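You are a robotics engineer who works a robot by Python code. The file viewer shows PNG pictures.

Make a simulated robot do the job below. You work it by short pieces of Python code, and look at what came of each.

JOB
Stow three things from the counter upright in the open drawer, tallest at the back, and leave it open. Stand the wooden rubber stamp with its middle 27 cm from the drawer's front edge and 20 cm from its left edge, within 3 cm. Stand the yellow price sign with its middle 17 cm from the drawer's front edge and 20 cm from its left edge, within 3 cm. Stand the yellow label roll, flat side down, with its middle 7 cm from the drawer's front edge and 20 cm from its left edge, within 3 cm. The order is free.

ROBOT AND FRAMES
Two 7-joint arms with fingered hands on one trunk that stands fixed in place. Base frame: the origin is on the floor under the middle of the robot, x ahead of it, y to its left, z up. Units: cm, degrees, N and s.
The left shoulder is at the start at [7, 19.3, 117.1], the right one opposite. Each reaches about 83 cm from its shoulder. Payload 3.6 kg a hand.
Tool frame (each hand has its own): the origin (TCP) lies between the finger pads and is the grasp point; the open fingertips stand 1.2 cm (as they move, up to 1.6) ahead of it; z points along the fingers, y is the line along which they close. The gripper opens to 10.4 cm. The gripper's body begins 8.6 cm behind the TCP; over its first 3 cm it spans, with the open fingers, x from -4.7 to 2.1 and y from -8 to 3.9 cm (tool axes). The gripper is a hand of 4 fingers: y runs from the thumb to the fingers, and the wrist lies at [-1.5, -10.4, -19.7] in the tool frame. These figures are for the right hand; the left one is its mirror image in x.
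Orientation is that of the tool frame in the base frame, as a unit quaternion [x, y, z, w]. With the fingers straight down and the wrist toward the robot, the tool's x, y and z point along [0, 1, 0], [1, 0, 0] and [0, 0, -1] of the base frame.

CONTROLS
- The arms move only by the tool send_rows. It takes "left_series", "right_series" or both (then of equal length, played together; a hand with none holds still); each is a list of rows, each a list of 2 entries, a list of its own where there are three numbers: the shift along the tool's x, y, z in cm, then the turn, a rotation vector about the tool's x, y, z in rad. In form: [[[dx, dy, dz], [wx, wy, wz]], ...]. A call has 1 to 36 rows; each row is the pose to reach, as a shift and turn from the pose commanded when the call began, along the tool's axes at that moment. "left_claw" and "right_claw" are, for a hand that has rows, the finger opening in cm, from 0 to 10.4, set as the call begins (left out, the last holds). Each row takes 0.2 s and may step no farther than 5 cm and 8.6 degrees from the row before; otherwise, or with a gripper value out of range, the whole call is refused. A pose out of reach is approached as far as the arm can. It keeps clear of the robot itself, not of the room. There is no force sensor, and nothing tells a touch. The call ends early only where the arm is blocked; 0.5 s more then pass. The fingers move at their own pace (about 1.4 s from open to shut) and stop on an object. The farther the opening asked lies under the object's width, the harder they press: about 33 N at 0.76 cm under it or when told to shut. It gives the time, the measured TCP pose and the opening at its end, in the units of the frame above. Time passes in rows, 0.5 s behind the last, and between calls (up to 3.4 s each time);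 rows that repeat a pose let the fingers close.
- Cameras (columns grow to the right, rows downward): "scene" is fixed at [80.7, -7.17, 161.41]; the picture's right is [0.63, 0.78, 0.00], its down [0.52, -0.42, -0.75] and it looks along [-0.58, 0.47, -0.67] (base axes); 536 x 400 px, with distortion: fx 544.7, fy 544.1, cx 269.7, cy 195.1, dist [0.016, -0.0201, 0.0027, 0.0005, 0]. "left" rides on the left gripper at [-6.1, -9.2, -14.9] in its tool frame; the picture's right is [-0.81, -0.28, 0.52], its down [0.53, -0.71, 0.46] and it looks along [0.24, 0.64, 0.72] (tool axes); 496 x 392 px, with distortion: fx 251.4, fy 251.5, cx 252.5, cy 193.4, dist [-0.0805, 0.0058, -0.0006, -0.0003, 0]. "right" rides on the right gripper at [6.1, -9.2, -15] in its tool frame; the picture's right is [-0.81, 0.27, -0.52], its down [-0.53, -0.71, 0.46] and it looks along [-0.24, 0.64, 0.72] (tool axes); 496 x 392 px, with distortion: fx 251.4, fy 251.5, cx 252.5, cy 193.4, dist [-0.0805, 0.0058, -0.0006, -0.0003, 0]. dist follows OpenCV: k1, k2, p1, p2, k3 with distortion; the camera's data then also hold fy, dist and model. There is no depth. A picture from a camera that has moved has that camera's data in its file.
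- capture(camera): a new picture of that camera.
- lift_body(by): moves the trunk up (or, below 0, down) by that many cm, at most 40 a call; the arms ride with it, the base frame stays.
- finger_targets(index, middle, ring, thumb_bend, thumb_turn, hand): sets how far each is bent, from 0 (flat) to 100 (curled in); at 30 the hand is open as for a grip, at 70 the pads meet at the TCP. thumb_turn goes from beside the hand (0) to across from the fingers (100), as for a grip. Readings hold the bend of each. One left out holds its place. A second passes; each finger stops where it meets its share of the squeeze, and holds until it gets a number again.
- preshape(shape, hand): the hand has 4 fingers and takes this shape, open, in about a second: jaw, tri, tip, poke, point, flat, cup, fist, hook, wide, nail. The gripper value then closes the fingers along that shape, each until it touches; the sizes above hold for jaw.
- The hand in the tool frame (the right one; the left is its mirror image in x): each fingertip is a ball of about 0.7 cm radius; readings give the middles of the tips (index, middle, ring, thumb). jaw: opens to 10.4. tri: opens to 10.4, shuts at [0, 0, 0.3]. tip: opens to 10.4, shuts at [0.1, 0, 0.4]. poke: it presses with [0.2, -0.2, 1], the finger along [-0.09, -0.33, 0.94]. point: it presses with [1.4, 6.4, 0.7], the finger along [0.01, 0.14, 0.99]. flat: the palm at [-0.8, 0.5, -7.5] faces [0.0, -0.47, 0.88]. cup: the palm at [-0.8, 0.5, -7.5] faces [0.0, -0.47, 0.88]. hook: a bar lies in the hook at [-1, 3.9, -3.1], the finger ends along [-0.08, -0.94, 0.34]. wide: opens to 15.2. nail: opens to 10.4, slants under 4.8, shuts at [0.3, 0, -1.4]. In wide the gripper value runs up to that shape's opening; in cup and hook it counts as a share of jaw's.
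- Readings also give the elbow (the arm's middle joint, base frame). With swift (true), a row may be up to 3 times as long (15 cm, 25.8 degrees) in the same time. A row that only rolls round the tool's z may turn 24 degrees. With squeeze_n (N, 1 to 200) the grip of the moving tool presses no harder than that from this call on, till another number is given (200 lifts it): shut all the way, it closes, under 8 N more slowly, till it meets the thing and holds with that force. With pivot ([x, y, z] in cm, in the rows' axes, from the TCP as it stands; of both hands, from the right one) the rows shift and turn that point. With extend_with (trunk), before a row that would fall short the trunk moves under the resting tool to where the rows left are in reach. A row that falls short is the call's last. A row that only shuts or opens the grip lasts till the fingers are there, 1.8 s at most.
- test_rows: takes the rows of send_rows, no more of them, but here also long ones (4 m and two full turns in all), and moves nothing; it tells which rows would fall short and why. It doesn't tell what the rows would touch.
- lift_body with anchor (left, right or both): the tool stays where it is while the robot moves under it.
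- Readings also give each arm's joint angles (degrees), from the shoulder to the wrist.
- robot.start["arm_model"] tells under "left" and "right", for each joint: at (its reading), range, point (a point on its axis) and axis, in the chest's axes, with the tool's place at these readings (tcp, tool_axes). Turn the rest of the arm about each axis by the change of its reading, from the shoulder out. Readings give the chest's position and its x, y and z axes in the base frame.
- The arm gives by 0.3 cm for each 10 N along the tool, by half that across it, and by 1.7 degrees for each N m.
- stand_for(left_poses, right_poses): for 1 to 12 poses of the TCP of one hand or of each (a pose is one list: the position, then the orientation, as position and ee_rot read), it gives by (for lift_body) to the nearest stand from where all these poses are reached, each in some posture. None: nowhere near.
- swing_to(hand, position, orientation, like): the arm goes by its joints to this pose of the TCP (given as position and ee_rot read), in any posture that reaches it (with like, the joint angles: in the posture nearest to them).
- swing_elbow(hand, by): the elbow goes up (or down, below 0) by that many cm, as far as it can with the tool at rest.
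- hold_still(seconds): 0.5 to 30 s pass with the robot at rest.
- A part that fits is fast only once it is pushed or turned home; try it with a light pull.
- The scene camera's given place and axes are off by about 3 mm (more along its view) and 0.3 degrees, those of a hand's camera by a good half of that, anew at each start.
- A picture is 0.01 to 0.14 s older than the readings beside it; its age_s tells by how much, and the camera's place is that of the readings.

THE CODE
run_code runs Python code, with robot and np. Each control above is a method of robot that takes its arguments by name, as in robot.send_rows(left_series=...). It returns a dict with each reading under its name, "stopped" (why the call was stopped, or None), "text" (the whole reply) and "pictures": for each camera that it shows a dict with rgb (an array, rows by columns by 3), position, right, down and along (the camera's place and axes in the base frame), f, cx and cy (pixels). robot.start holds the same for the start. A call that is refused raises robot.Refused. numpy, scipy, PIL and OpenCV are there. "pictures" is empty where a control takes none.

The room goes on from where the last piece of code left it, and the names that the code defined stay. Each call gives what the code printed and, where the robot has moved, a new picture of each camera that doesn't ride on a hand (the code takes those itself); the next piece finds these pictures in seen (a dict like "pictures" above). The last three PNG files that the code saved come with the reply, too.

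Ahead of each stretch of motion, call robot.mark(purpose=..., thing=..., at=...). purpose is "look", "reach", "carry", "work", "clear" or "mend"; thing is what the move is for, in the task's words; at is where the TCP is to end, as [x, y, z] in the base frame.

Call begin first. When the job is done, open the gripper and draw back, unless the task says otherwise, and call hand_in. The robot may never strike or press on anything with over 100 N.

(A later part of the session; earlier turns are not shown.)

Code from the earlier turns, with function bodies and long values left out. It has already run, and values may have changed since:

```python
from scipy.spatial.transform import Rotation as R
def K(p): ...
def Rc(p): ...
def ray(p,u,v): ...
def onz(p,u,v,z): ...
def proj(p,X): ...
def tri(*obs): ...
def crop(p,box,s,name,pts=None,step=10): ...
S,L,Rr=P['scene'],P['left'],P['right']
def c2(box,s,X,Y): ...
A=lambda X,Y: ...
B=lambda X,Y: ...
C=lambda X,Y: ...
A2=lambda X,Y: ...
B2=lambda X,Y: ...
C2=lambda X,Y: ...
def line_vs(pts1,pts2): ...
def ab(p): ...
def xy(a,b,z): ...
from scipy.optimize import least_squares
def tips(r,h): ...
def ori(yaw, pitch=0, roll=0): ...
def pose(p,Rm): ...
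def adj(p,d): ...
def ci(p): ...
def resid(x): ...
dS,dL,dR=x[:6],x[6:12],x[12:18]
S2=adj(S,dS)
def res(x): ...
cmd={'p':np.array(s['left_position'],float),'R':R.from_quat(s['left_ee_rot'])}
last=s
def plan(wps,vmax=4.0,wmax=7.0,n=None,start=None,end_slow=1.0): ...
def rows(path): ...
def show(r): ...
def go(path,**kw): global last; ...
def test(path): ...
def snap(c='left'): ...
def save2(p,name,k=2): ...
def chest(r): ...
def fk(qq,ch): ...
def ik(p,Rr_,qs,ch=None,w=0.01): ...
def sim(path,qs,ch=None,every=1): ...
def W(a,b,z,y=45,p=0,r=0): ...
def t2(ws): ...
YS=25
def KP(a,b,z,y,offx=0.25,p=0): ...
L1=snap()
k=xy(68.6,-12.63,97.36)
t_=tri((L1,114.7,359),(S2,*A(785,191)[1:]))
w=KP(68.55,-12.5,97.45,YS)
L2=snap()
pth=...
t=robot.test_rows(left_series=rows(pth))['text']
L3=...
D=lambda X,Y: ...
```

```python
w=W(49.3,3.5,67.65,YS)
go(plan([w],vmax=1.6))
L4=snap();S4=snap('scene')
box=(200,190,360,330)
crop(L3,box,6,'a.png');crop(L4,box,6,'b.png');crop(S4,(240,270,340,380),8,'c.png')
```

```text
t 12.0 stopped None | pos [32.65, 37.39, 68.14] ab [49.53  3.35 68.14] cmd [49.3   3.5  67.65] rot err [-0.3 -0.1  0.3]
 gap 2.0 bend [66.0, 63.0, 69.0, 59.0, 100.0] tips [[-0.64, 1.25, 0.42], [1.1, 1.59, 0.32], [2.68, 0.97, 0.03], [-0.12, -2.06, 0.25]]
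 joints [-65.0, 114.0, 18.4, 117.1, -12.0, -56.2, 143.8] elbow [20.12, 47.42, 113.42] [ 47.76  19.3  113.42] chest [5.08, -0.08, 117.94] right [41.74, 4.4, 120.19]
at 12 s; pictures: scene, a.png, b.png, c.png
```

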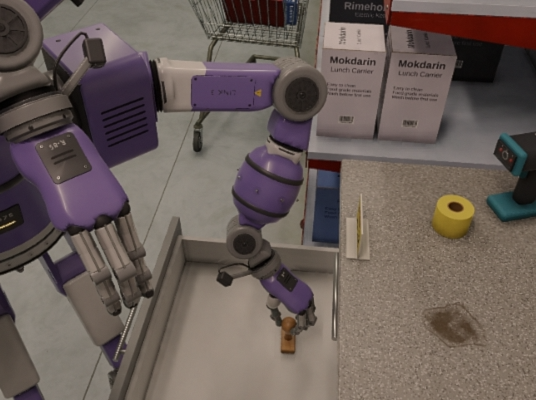

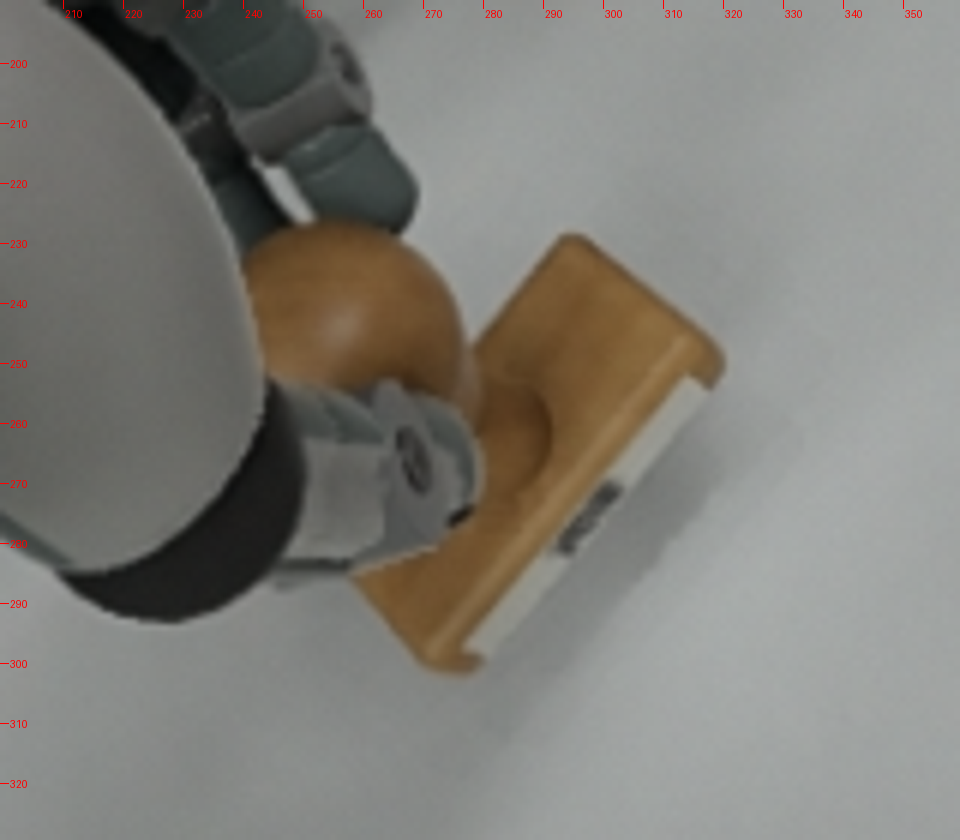

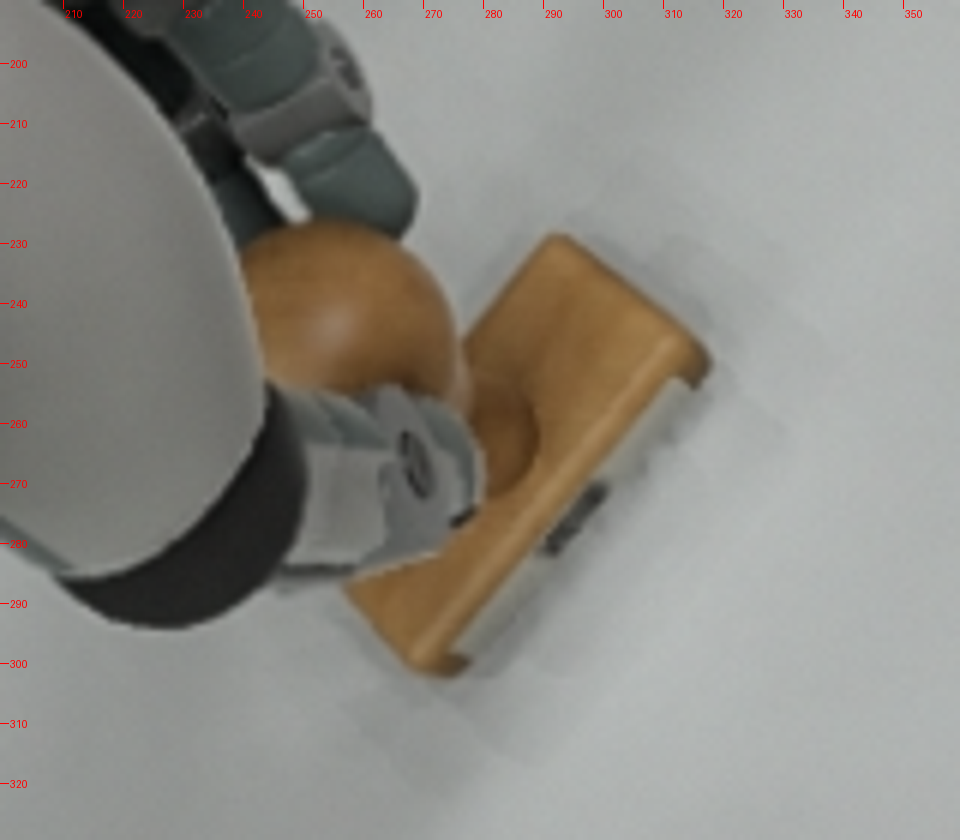

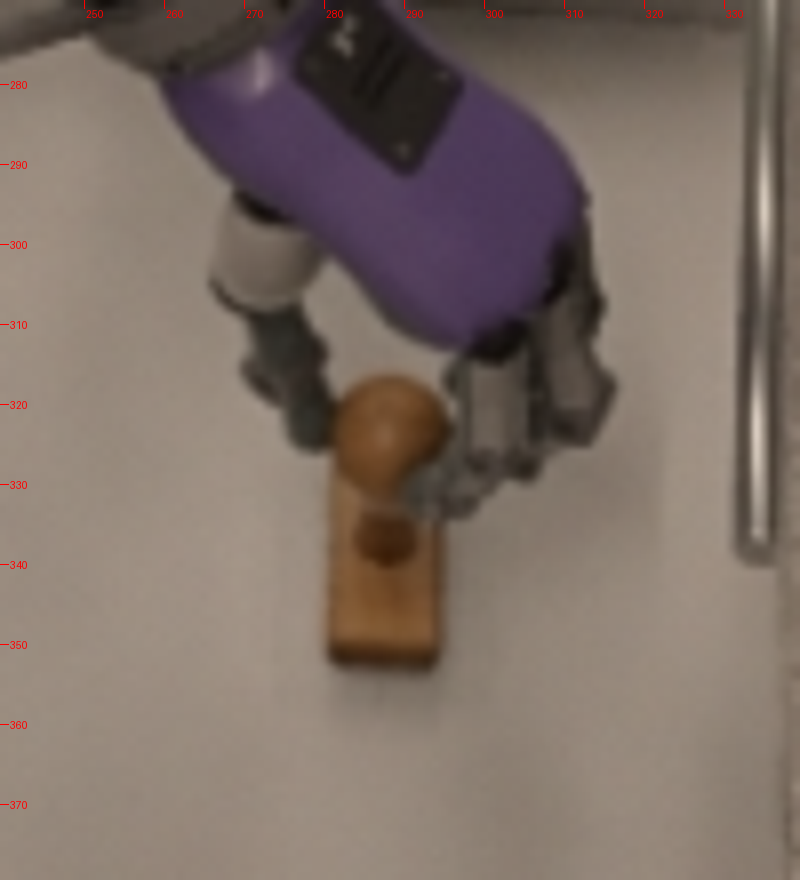

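```python
up=[W(49,3.5,72,YS),W(47.5,3.5,80,28,-8),W(48,4,88,32,-15),W(49.5,4.5,97,36,-18),W(54,5.8,102.5,42,-10),W(60.6,6.6,101.5,45,0)]
pth=plan(up,vmax=4);print(len(pth));test(pth)
dn=[W(60.6,6.6,96),W(60.2,6.5,98),W(56,5.5,99,42,-6),W(51,4,97,38,-13),W(48,3.5,88,35,-15),W(44,3.4,79,38,-12),W(40,3.4,72,43,-3),W(39.5,3.4,66.6)]
t2(up+dn)
qs=np.array(last['left_joint angles']);sim(up+dn,qs)
```

```text
14
every row is in reach
left fingertips at the last pose, as now bent (base frame): [[39.6, 48.0, 101.2], [38.6, 49.5, 101.3], [37.0, 50.1, 101.6], [36.9, 46.0, 101.3]]
every row is in reach
0 [49.  4. 72.] [-51. 108.  10. 125.  -9. -56. 135.] err 0.0 elb [ 47.  22. 116.] wr [40.  8. 92.]
1 [48.  4. 80.] [-17. 125. -19. 137.   5. -48. 144.] err 0.0 elb [ 47.  17. 127.] wr [ 41.   7. 101.]
2 [48.  4. 88.] [  1. 144. -30. 140.  18. -25. 148.] err 0.0 elb [ 42.  13. 138.] wr [ 43.   7. 110.]
3 [50.  4. 97.] [ 27. 145. -33. 137.  89. -26.  79.] err 0.1 elb [ 34.  20. 142.] wr [ 46.   7. 119.]
4 [ 54.   6. 102.] [ 36. 147. -34. 133.  95. -31.  75.] err 0.0 elb [ 31.  22. 142.] wr [ 47.   8. 124.]
5 [ 61.   7. 102.] [ 34. 137. -33. 128.  70. -36.  93.] err 0.0 elb [ 34.  25. 139.] wr [ 50.   8. 121.]
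6 [61.  7. 96.] [ 32. 127. -35. 128.  55. -42. 102.] err 0.0 elb [ 38.  26. 135.] wr [ 50.   8. 116.]
7 [60.  6. 98.] [ 34. 130. -34. 129.  60. -41. 100.] err 0.0 elb [ 36.  26. 136.] wr [ 50.   8. 118.]
8 [56.  6. 99.] [ 36. 135. -33. 133.  72. -38.  91.] err 0.0 elb [ 35.  25. 138.] wr [ 48.   7. 120.]
9 [51.  4. 97.] [ 34. 135. -31. 138.  77. -38.  88.] err 0.0 elb [ 35.  25. 138.] wr [ 45.   6. 119.]
10 [48.  4. 88.] [ 27. 116. -34. 140.  52. -49. 100.] err 0.0 elb [ 41.  27. 129.] wr [ 43.   6. 110.]
11 [44.  3. 79.] [ 20.  93. -40. 141.  25. -66. 111.] err 0.0 elb [ 42.  29. 117.] wr [ 38.   6. 100.]
12 [40.  3. 72.] [ 15.  72. -49. 136.  -4. -82. 118.] err 0.0 elb [ 39.  30. 105.] wr [31.  5. 92.]
13 [40.  3. 67.] [ 14.  63. -53. 126. -14. -81. 119.] err 0.0 elb [ 36.  29. 101.] wr [29.  5. 86.]
at 12 s; pictures: scene
```

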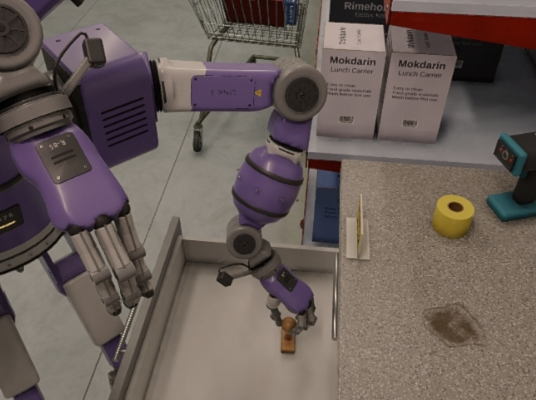

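```python
robot.mark(purpose='clear',thing='wooden rubber stamp',at=xy(49,3.5,72).round(1).tolist())
go([(cmd['p'],cmd['R'])],left_claw=5.0)
robot.mark(purpose='reach',thing='yellow price sign',at=xy(60.6,6.6,96).round(1).tolist())
go(plan([W(49.3,3.5,71.5,YS)]+up[1:],vmax=3.8))
L5=snap();S5=snap('scene')
sp=[xy(60.71,1.85,97.64),xy(60.71,11.8,97.64),xy(58.7,1.76,91.8),xy(58.67,11.75,91.8)]
crop(L5,(130,130,400,392),4,'a.png',pts=list(proj(L5,sp))+list(proj(L5,tips(last,'left'))),step=20)
save2(L5,'b.png');save2(S5,'c.png')
```

```text
t 13.4 stopped None | pos [32.63, 37.31, 67.79] ab [49.46  3.31 67.79] cmd [49.3   3.5  67.65] rot err [ 0.  -0.2  0.2]
 gap 4.86 bend [51.0, 51.0, 51.0, 52.0, 100.0] tips [[-0.65, 3.26, 0.45], [1.07, 3.27, 0.39], [2.71, 3.22, 0.04], [-0.11, -3.26, 0.31]]
 joints [-66.0, 114.5, 18.7, 116.4, -12.2, -56.0, 144.5] elbow [20.33, 47.04, 113.33] [ 47.64  18.89 113.33] chest [5.21, 0.04, 118.08] right [41.74, 4.38, 119.96]
t 16.9 stopped None | pos [38.3, 47.54, 101.49] ab [ 60.7    6.53 101.49] cmd [ 60.6   6.6 101.5] rot err [-0.  -0.1  0.3]
 gap 4.87 bend [51.0, 51.0, 51.0, 51.0, 100.0] tips [[-0.65, 3.26, 0.45], [1.07, 3.27, 0.39], [2.71, 3.22, 0.04], [-0.11, -3.26, 0.31]]
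 joints [40.9, 129.8, -32.5, 127.2, 70.3, -45.2, 87.9] elbow [4.97, 44.22, 135.88] [ 34.78  27.75 135.88] chest [5.08, -0.01, 118.13] right [41.75, 4.4, 119.95]
at 17 s; pictures: scene, a.png, b.png, c.png
```

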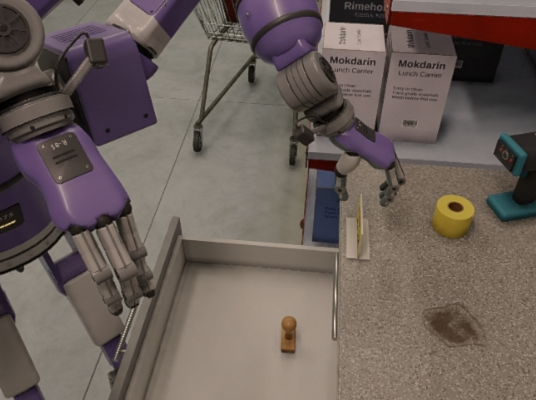

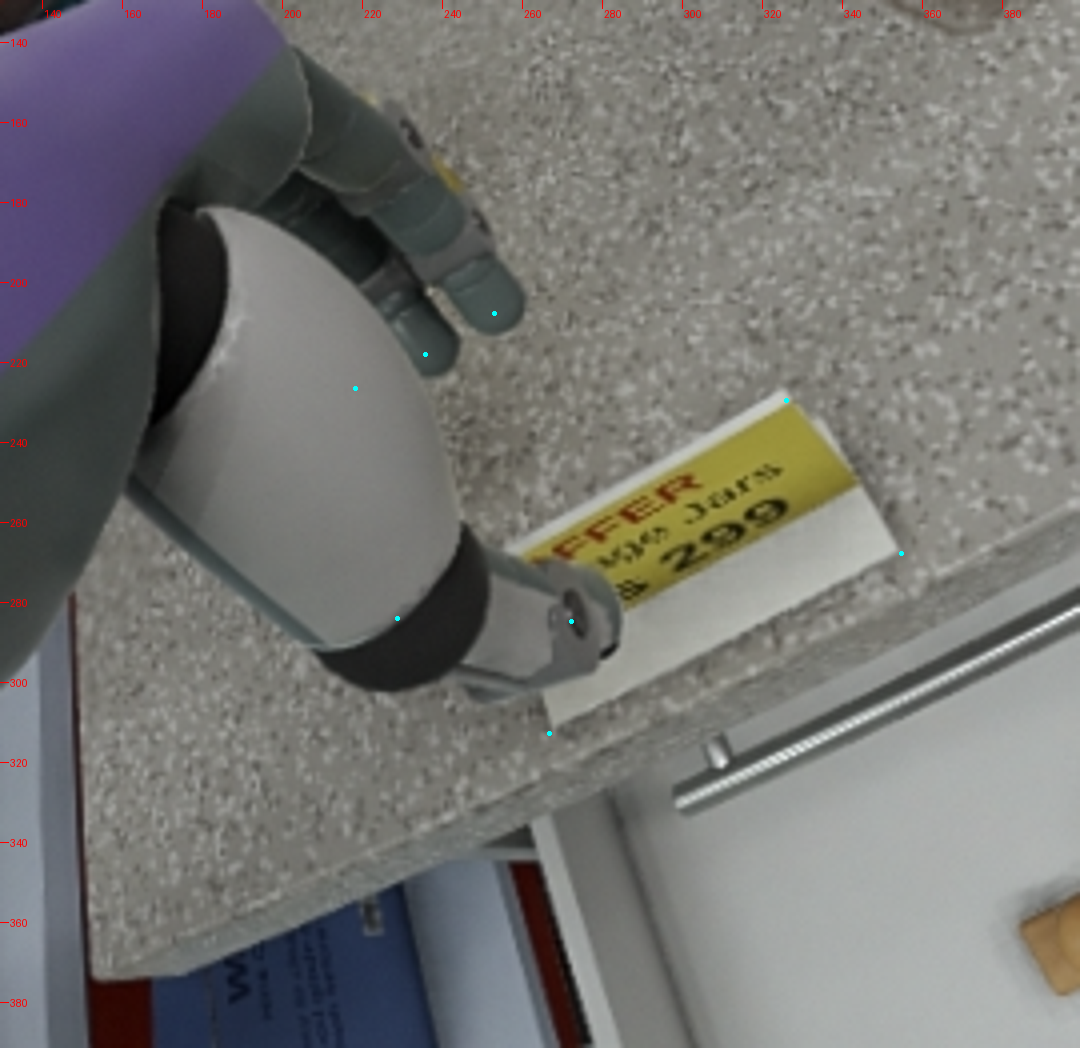

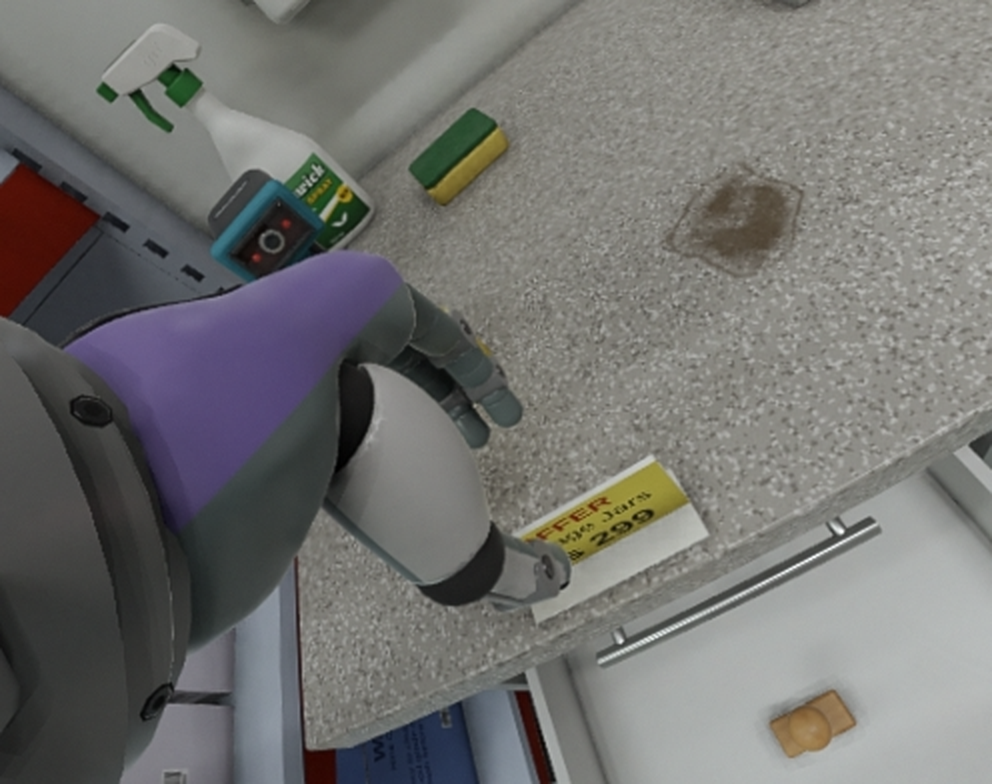

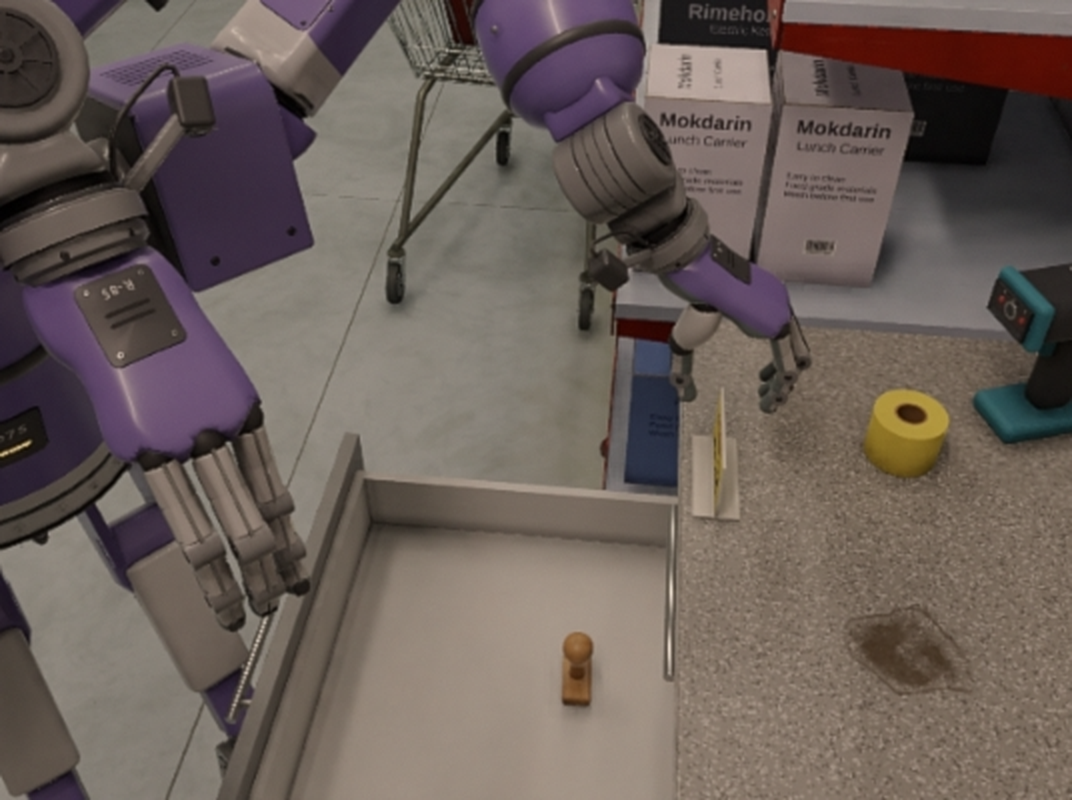

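```python
E=lambda X,Y:(L5,X/2-.25,Y/2-.25)
F=lambda X,Y:(S5,X/2-.25,Y/2-.25)
t_=tri((L5,325.3,228.3),(S5,*A(222,353)[1:]));print('sign top right',ab(t_[0]),t_[1])
t_=tri(E(810,730),F(578,647));print('stamp knob',ab(t_[0]),t_[1])
t_=tri(E(272,241),F(1010,309));print('scanner lens',ab(t_[0]),t_[1])
w=W(60.75,6.5,95.9)
go(plan([w],vmax=2))
go([w],left_claw=0,squeeze_n=12)
L6=snap();S6=snap('scene')
crop(L6,(150,130,380,340),4,'a.png',pts=list(proj(L6,sp))+list(proj(L6,tips(last,'left'))),step=20)
crop(S6,(320,160,430,280),7,'b.png')
save2(L6,'c.png')
```

```text
sign top right [60.74  1.82 97.69] [0.08, 0.08]
stamp knob [49.43  3.75 68.45] [0.06, 0.06]
scanner lens [ 84.03  15.68 105.26] [0.0, 0.0]
t 18.4 stopped None | pos [38.41, 47.51, 95.83] ab [60.75  6.43 95.83] cmd [60.75  6.5  95.9 ] rot err [-0.  -0.1  0.3]
 gap 4.87 bend [51.0, 51.0, 51.0, 51.0, 100.0] tips [[-0.65, 3.26, 0.45], [1.07, 3.27, 0.39], [2.71, 3.22, 0.04], [-0.11, -3.26, 0.31]]
 joints [37.7, 121.1, -35.5, 127.4, 56.0, -47.6, 96.5] elbow [6.79, 46.93, 132.22] [ 37.99  28.38 132.22] chest [5.07, -0.03, 118.13] right [41.75, 4.38, 119.96]
t 20.5 stopped None | pos [38.42, 47.52, 95.85] ab [60.77  6.43 95.85] cmd [60.75  6.5  95.9 ] rot err [-0.  -0.1  0.3]
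 gap 0.0 bend [70.0, 71.0, 71.0, 68.0, 100.0] tips [[-0.69, 0.34, 0.49], [1.07, 0.27, 0.44], [2.86, 0.19, -0.03], [0.01, -1.1, 0.34]]
 joints [37.7, 121.1, -35.5, 127.4, 56.0, -47.6, 96.5] elbow [6.79, 46.93, 132.22] [ 37.99  28.38 132.22] chest [5.08, -0.03, 118.13] right [41.76, 4.38, 119.95]
at 21 s; pictures: scene, a.png, b.png, c.png
```

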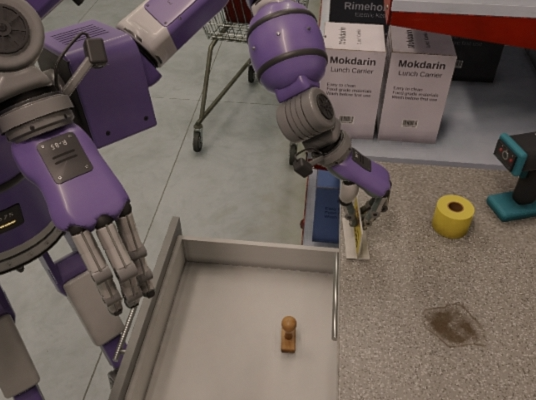

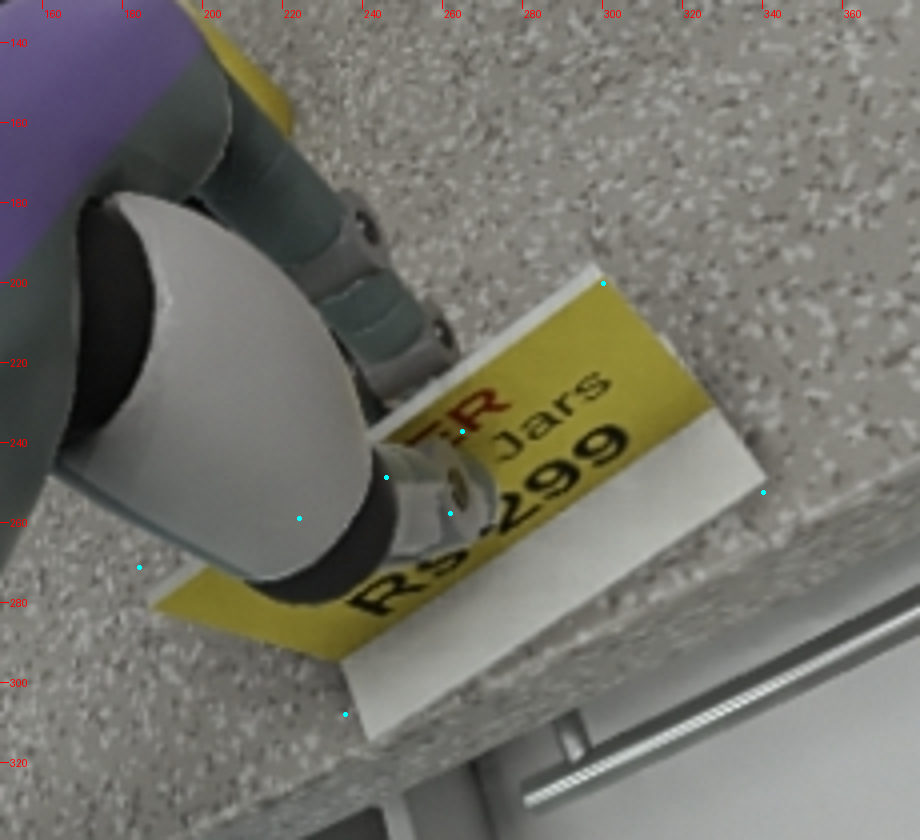

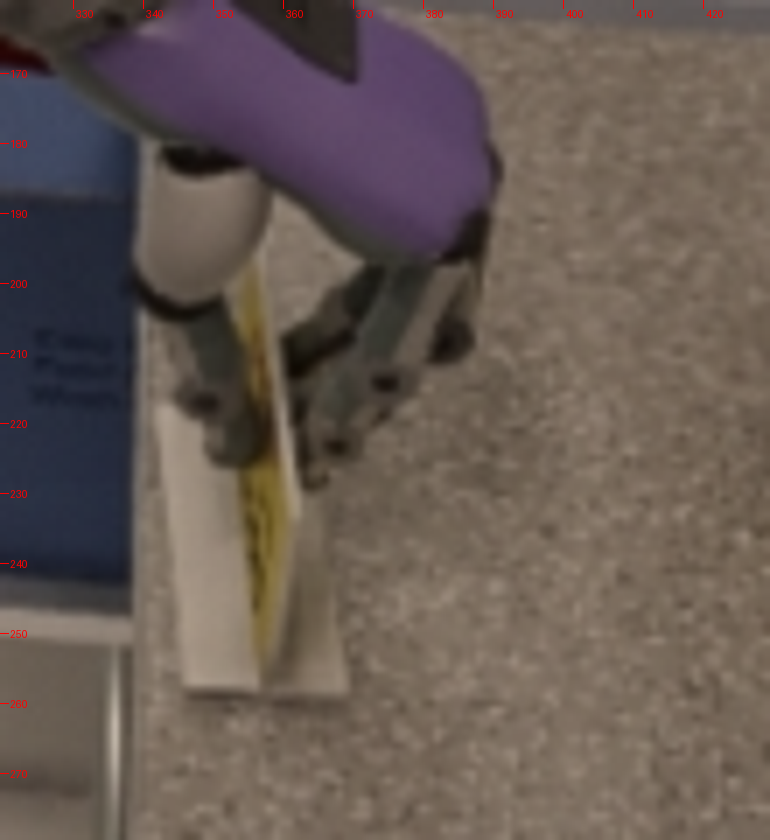

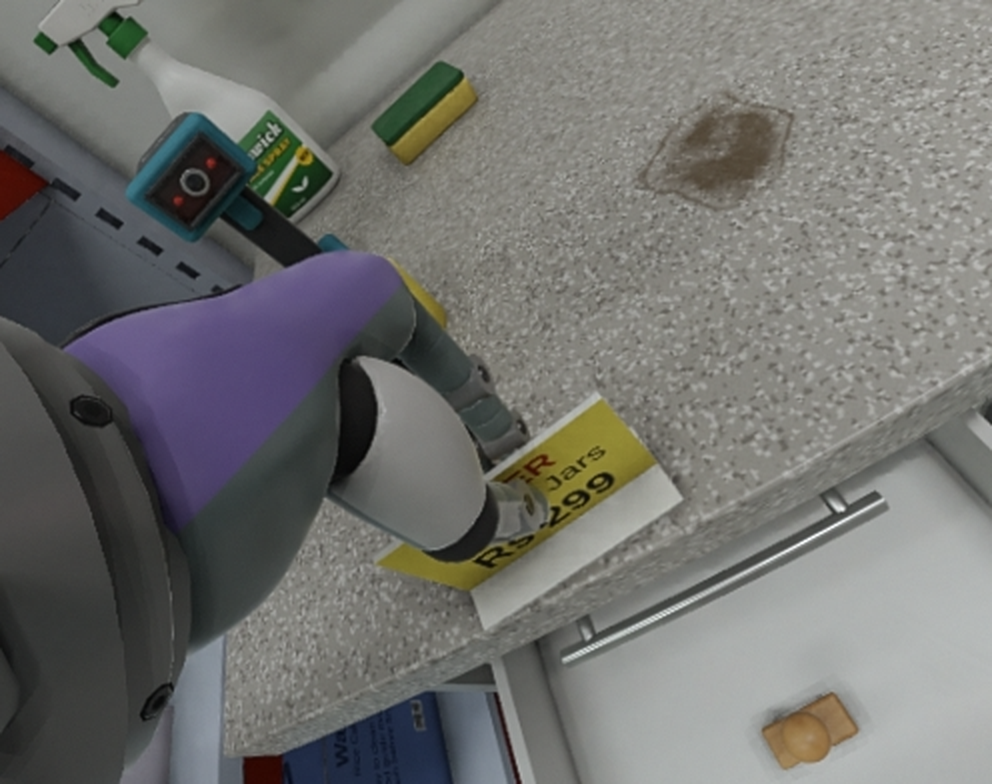

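```python
dn=[W(60.3,6.4,98.2),W(56,5.5,99.2,43,-5),W(51,4,97,40,-12),W(47.5,3.5,88,39,-14),W(43.5,3.3,79,40,-10),W(40.2,3.3,72.5,41,-2),W(39.8,3.3,69,41,0)]
pth=plan(dn,vmax=3.6)
print(len(pth));t=robot.test_rows(left_series=rows(pth+[W(39.8,3.3,66.5,41)]))['text'];print(t)
if t.startswith('every'):
    robot.mark(purpose='carry',thing='yellow price sign',at=xy(39.8,3.3,66.5).round(1).tolist())
    go(pth)
    L7=snap();S7=snap('scene')
    crop(L7,(150,130,380,340),4,'a.png',step=20);crop(S7,(190,250,320,380),7,'b.png');save2(L7,'c.png')
```

```text
15
every row is in reach
left fingertips at the last pose, as now bent (base frame): [[26.6, 30.3, 66.2], [25.4, 31.5, 66.2], [24.2, 32.7, 66.6], [25.2, 29.8, 66.3]]
t 24.0 stopped None | pos [25.83, 30.2, 68.91] ab [39.62  3.09 68.91] cmd [39.8  3.3 69. ] rot err [0.1 0.2 0.2]
 gap 0.0 bend [70.0, 71.0, 72.0, 69.0, 100.0] tips [[-0.43, 0.41, 0.44], [1.16, 0.15, 0.4], [2.73, -0.01, -0.05], [0.0, -1.04, 0.31]]
 joints [13.1, 66.3, -50.7, 130.1, -12.6, -80.1, 115.9] elbow [4.9, 47.34, 102.4] [ 36.94  30.01 102.4 ] chest [5.09, -0.03, 118.1] right [41.75, 4.38, 119.96]
at 24 s; pictures: scene, a.png, b.png, c.png
```

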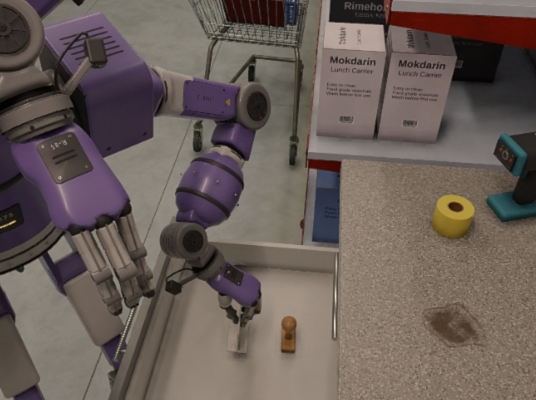

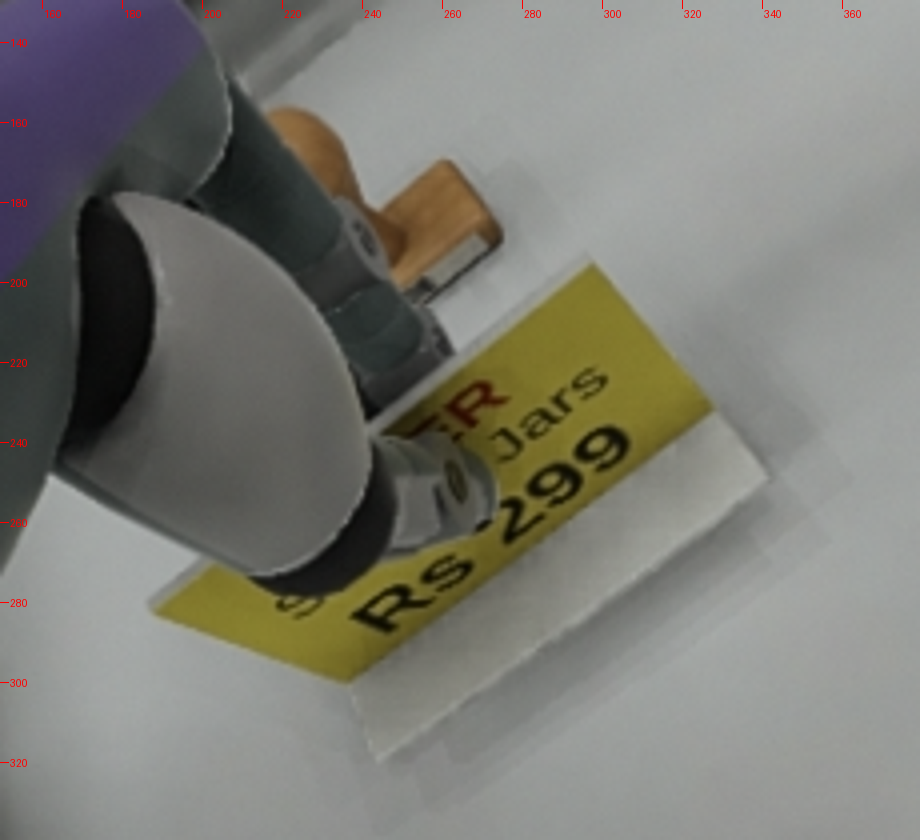

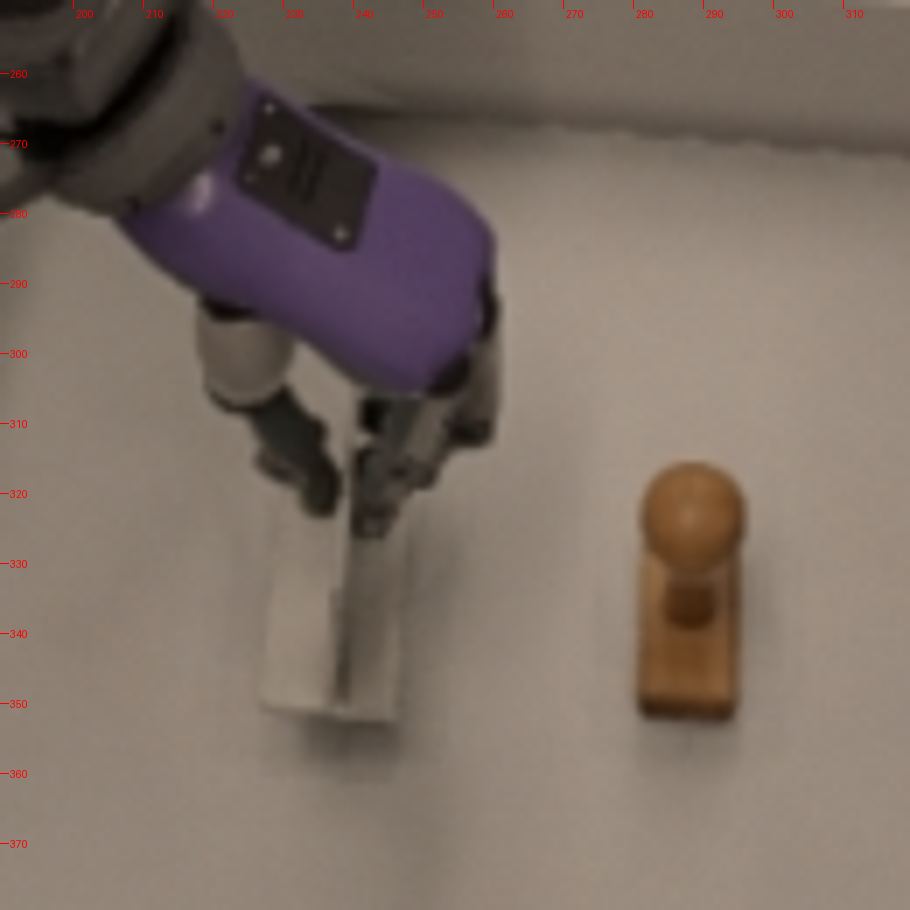

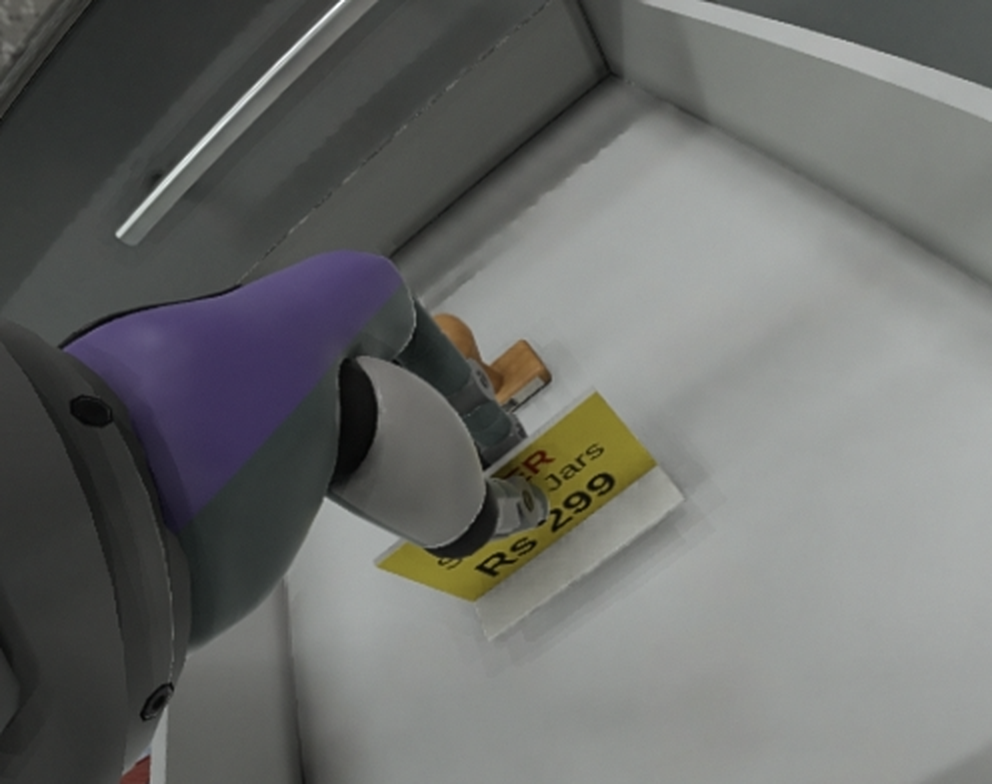

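```python
M=np.array([[-.17,-5,6.0],[-.17,5,6.0],[-.17,5,.3],[-.17,-5,.3],[-2,5,.3],[-2,-5,.3]])
def fitsign(p,px,c0):
    uv=np.array([c2((150,130),4,*w) for w in px])
    def f(x):
        X=R.from_rotvec(np.radians(x[3:])).apply(M)+x[:3]
        return (proj(p,[xy(*w) for w in X])-uv).ravel()
    z=least_squares(f,np.r_[c0,0,0,0]);return z.x.round(2),np.abs(z.fun).max().round(1)
print(fitsign(L6,[(603,277),(153,606),(341,662),(717,406),(368,740),(767,476)],[60.5,6.8,91.6]))
print(fitsign(L7,[(595,263),(155,611),(348,683),(716,407),(377,762),(770,476)],[39.3,3.4,64.6]))
```

```text
(array([60.41,  6.67, 91.48, -1.45,  1.78,  4.95]), np.float64(0.6))
(array([39.08,  3.48, 64.33, -0.75,  5.91,  3.86]), np.float64(1.0))
at 24 s; pictures: none, as the robot has not moved
```

```python
pth=plan([W(39.9,3.45,66.7,38,4.5)],vmax=1.0,wmax=2.5)
t=robot.test_rows(left_series=rows(pth))['text'];print(len(pth),t)
if t.startswith('every'):
    go(pth)
    L8=snap();S8=snap('scene')
    crop(L8,(150,130,380,340),4,'a.png',step=20);crop(S8,(190,250,320,380),7,'b.png')
```

```text
4 every row is in reach
left fingertips at the last pose, as now bent (base frame): [[26.5, 30.5, 66.4], [25.4, 31.7, 66.4], [24.2, 32.8, 66.8], [25.1, 30.1, 66.4]]
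t 25.1 stopped None | pos [25.77, 30.64, 66.84] ab [39.89  3.44 66.84] cmd [39.9   3.45 66.7 ] rot err [-0.  -0.1  0.1]
 gap 0.0 bend [70.0, 71.0, 72.0, 69.0, 100.0] tips [[-0.43, 0.41, 0.44], [1.16, 0.15, 0.4], [2.73, -0.01, -0.05], [0.0, -1.04, 0.31]]
 joints [11.6, 63.3, -52.8, 124.9, -22.2, -77.8, 117.1] elbow [3.85, 46.4, 101.07] [ 35.53  30.09 101.07] chest [5.09, -0.03, 118.1] right [41.75, 4.38, 119.95]
at 25 s; pictures: scene, a.png, b.png
```

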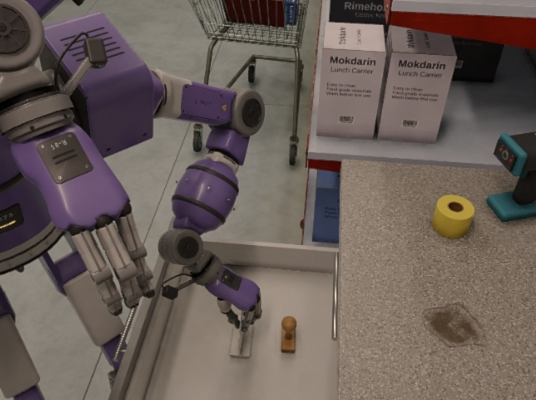

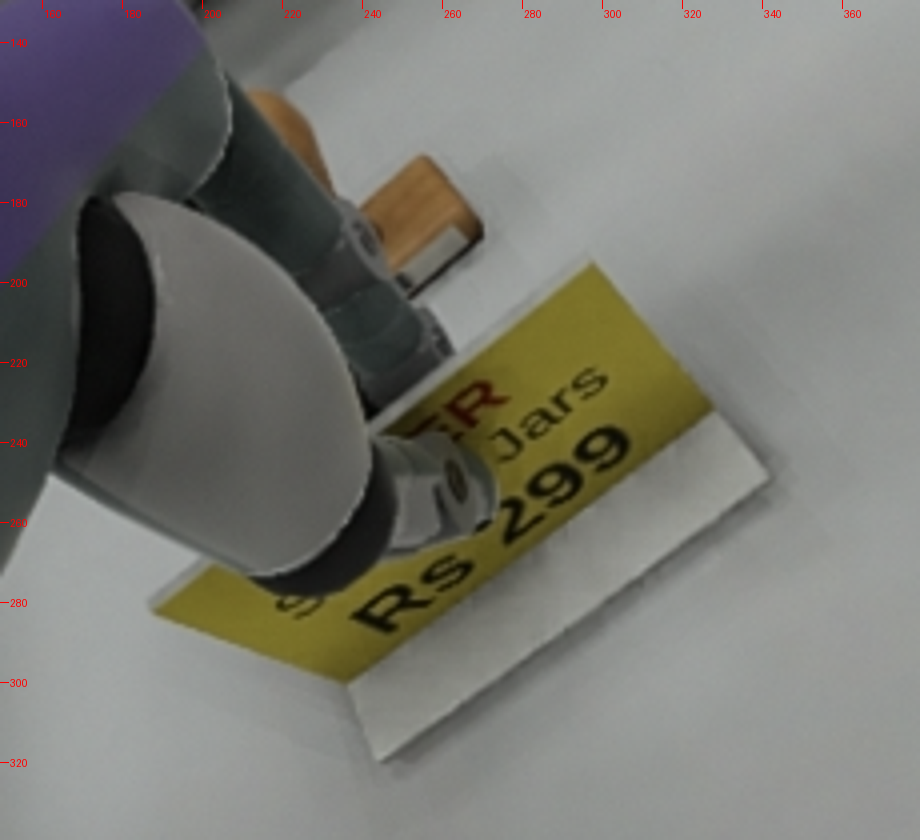

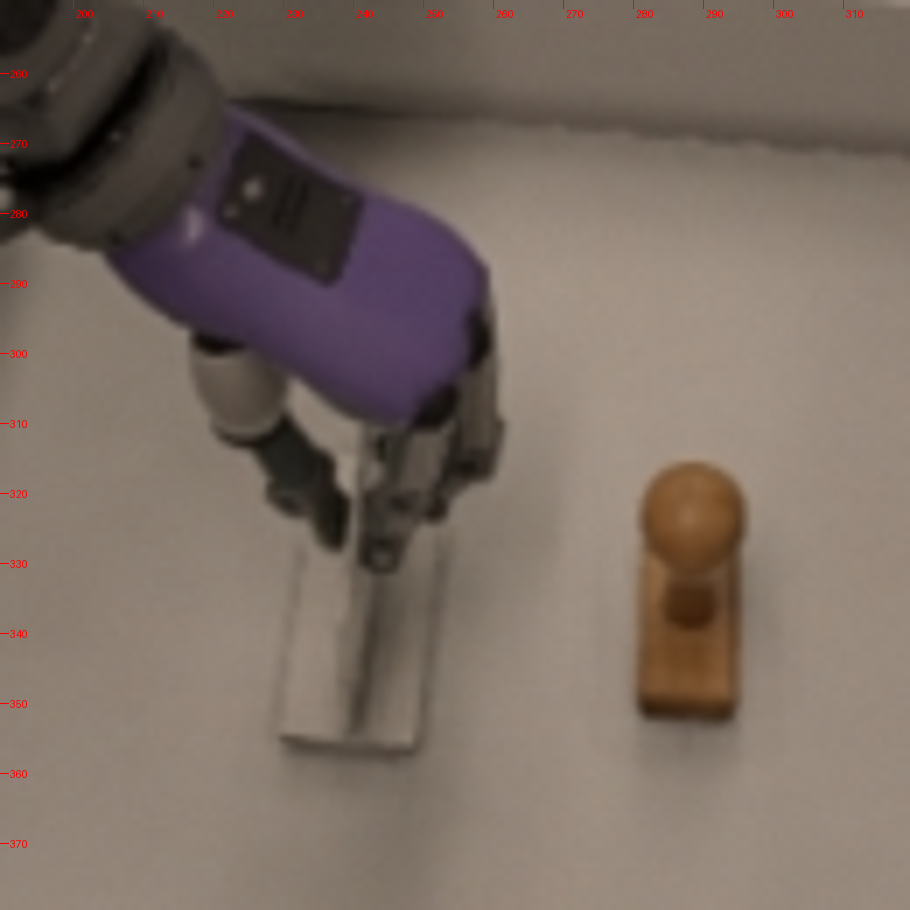

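```python
crop(S8,(470,120,536,230),9,'a.png');crop(L6,(50,45,190,150),7,'b.png')
for y,p,r in [(0,0,0),(-10,0,0),(-20,0,0),(-30,0,0),(-10,0,8),(-10,0,-8),(-20,0,8),(-20,0,-8),(-20,5,0)]:
    o=ori(y,p,r)
    ws=[W(39.9,3.45,72,38,3),W(44,3.5,80,30,-8),W(48,4,89,20,-12),W(53,5,98,10,-8),W(64,8,101,y,p,r),W(75,11.5,99.5,y,p,r),W(77.5,12.2,94.2,y,p,r)]
    print(y,p,r,'z axis ab',ab(o.apply([0,0,1])));t2(ws)
```

```text
0 0 0 z axis ab [ 0.  0. -1.]
every row is in reach
-10 0 0 z axis ab [ 0.  0. -1.]
every row is in reach
-20 0 0 z axis ab [ 0.  0. -1.]
every row is in reach
-30 0 0 z axis ab [ 0.  0. -1.]
every row is in reach
-10 0 8 z axis ab [ 0.11  0.08 -0.99]
every row is in reach
-10 0 -8 z axis ab [-0.11 -0.08 -0.99]
every row is in reach
-20 0 8 z axis ab [ 0.13  0.06 -0.99]
every row is in reach
-20 0 -8 z axis ab [-0.13 -0.06 -0.99]
left hand would fall short: row 7 (row 7: the arm is stretched; short by 0.5 cm and 0.0 degrees; another posture of the arm reaches the last pose; with extend_with the robot looks for a place from which the rows are in reach)
-20 5 0 z axis ab [ 0.04 -0.08 -1.  ]
every row is in reach
at 25 s; pictures: scene, a.png, b.png
```

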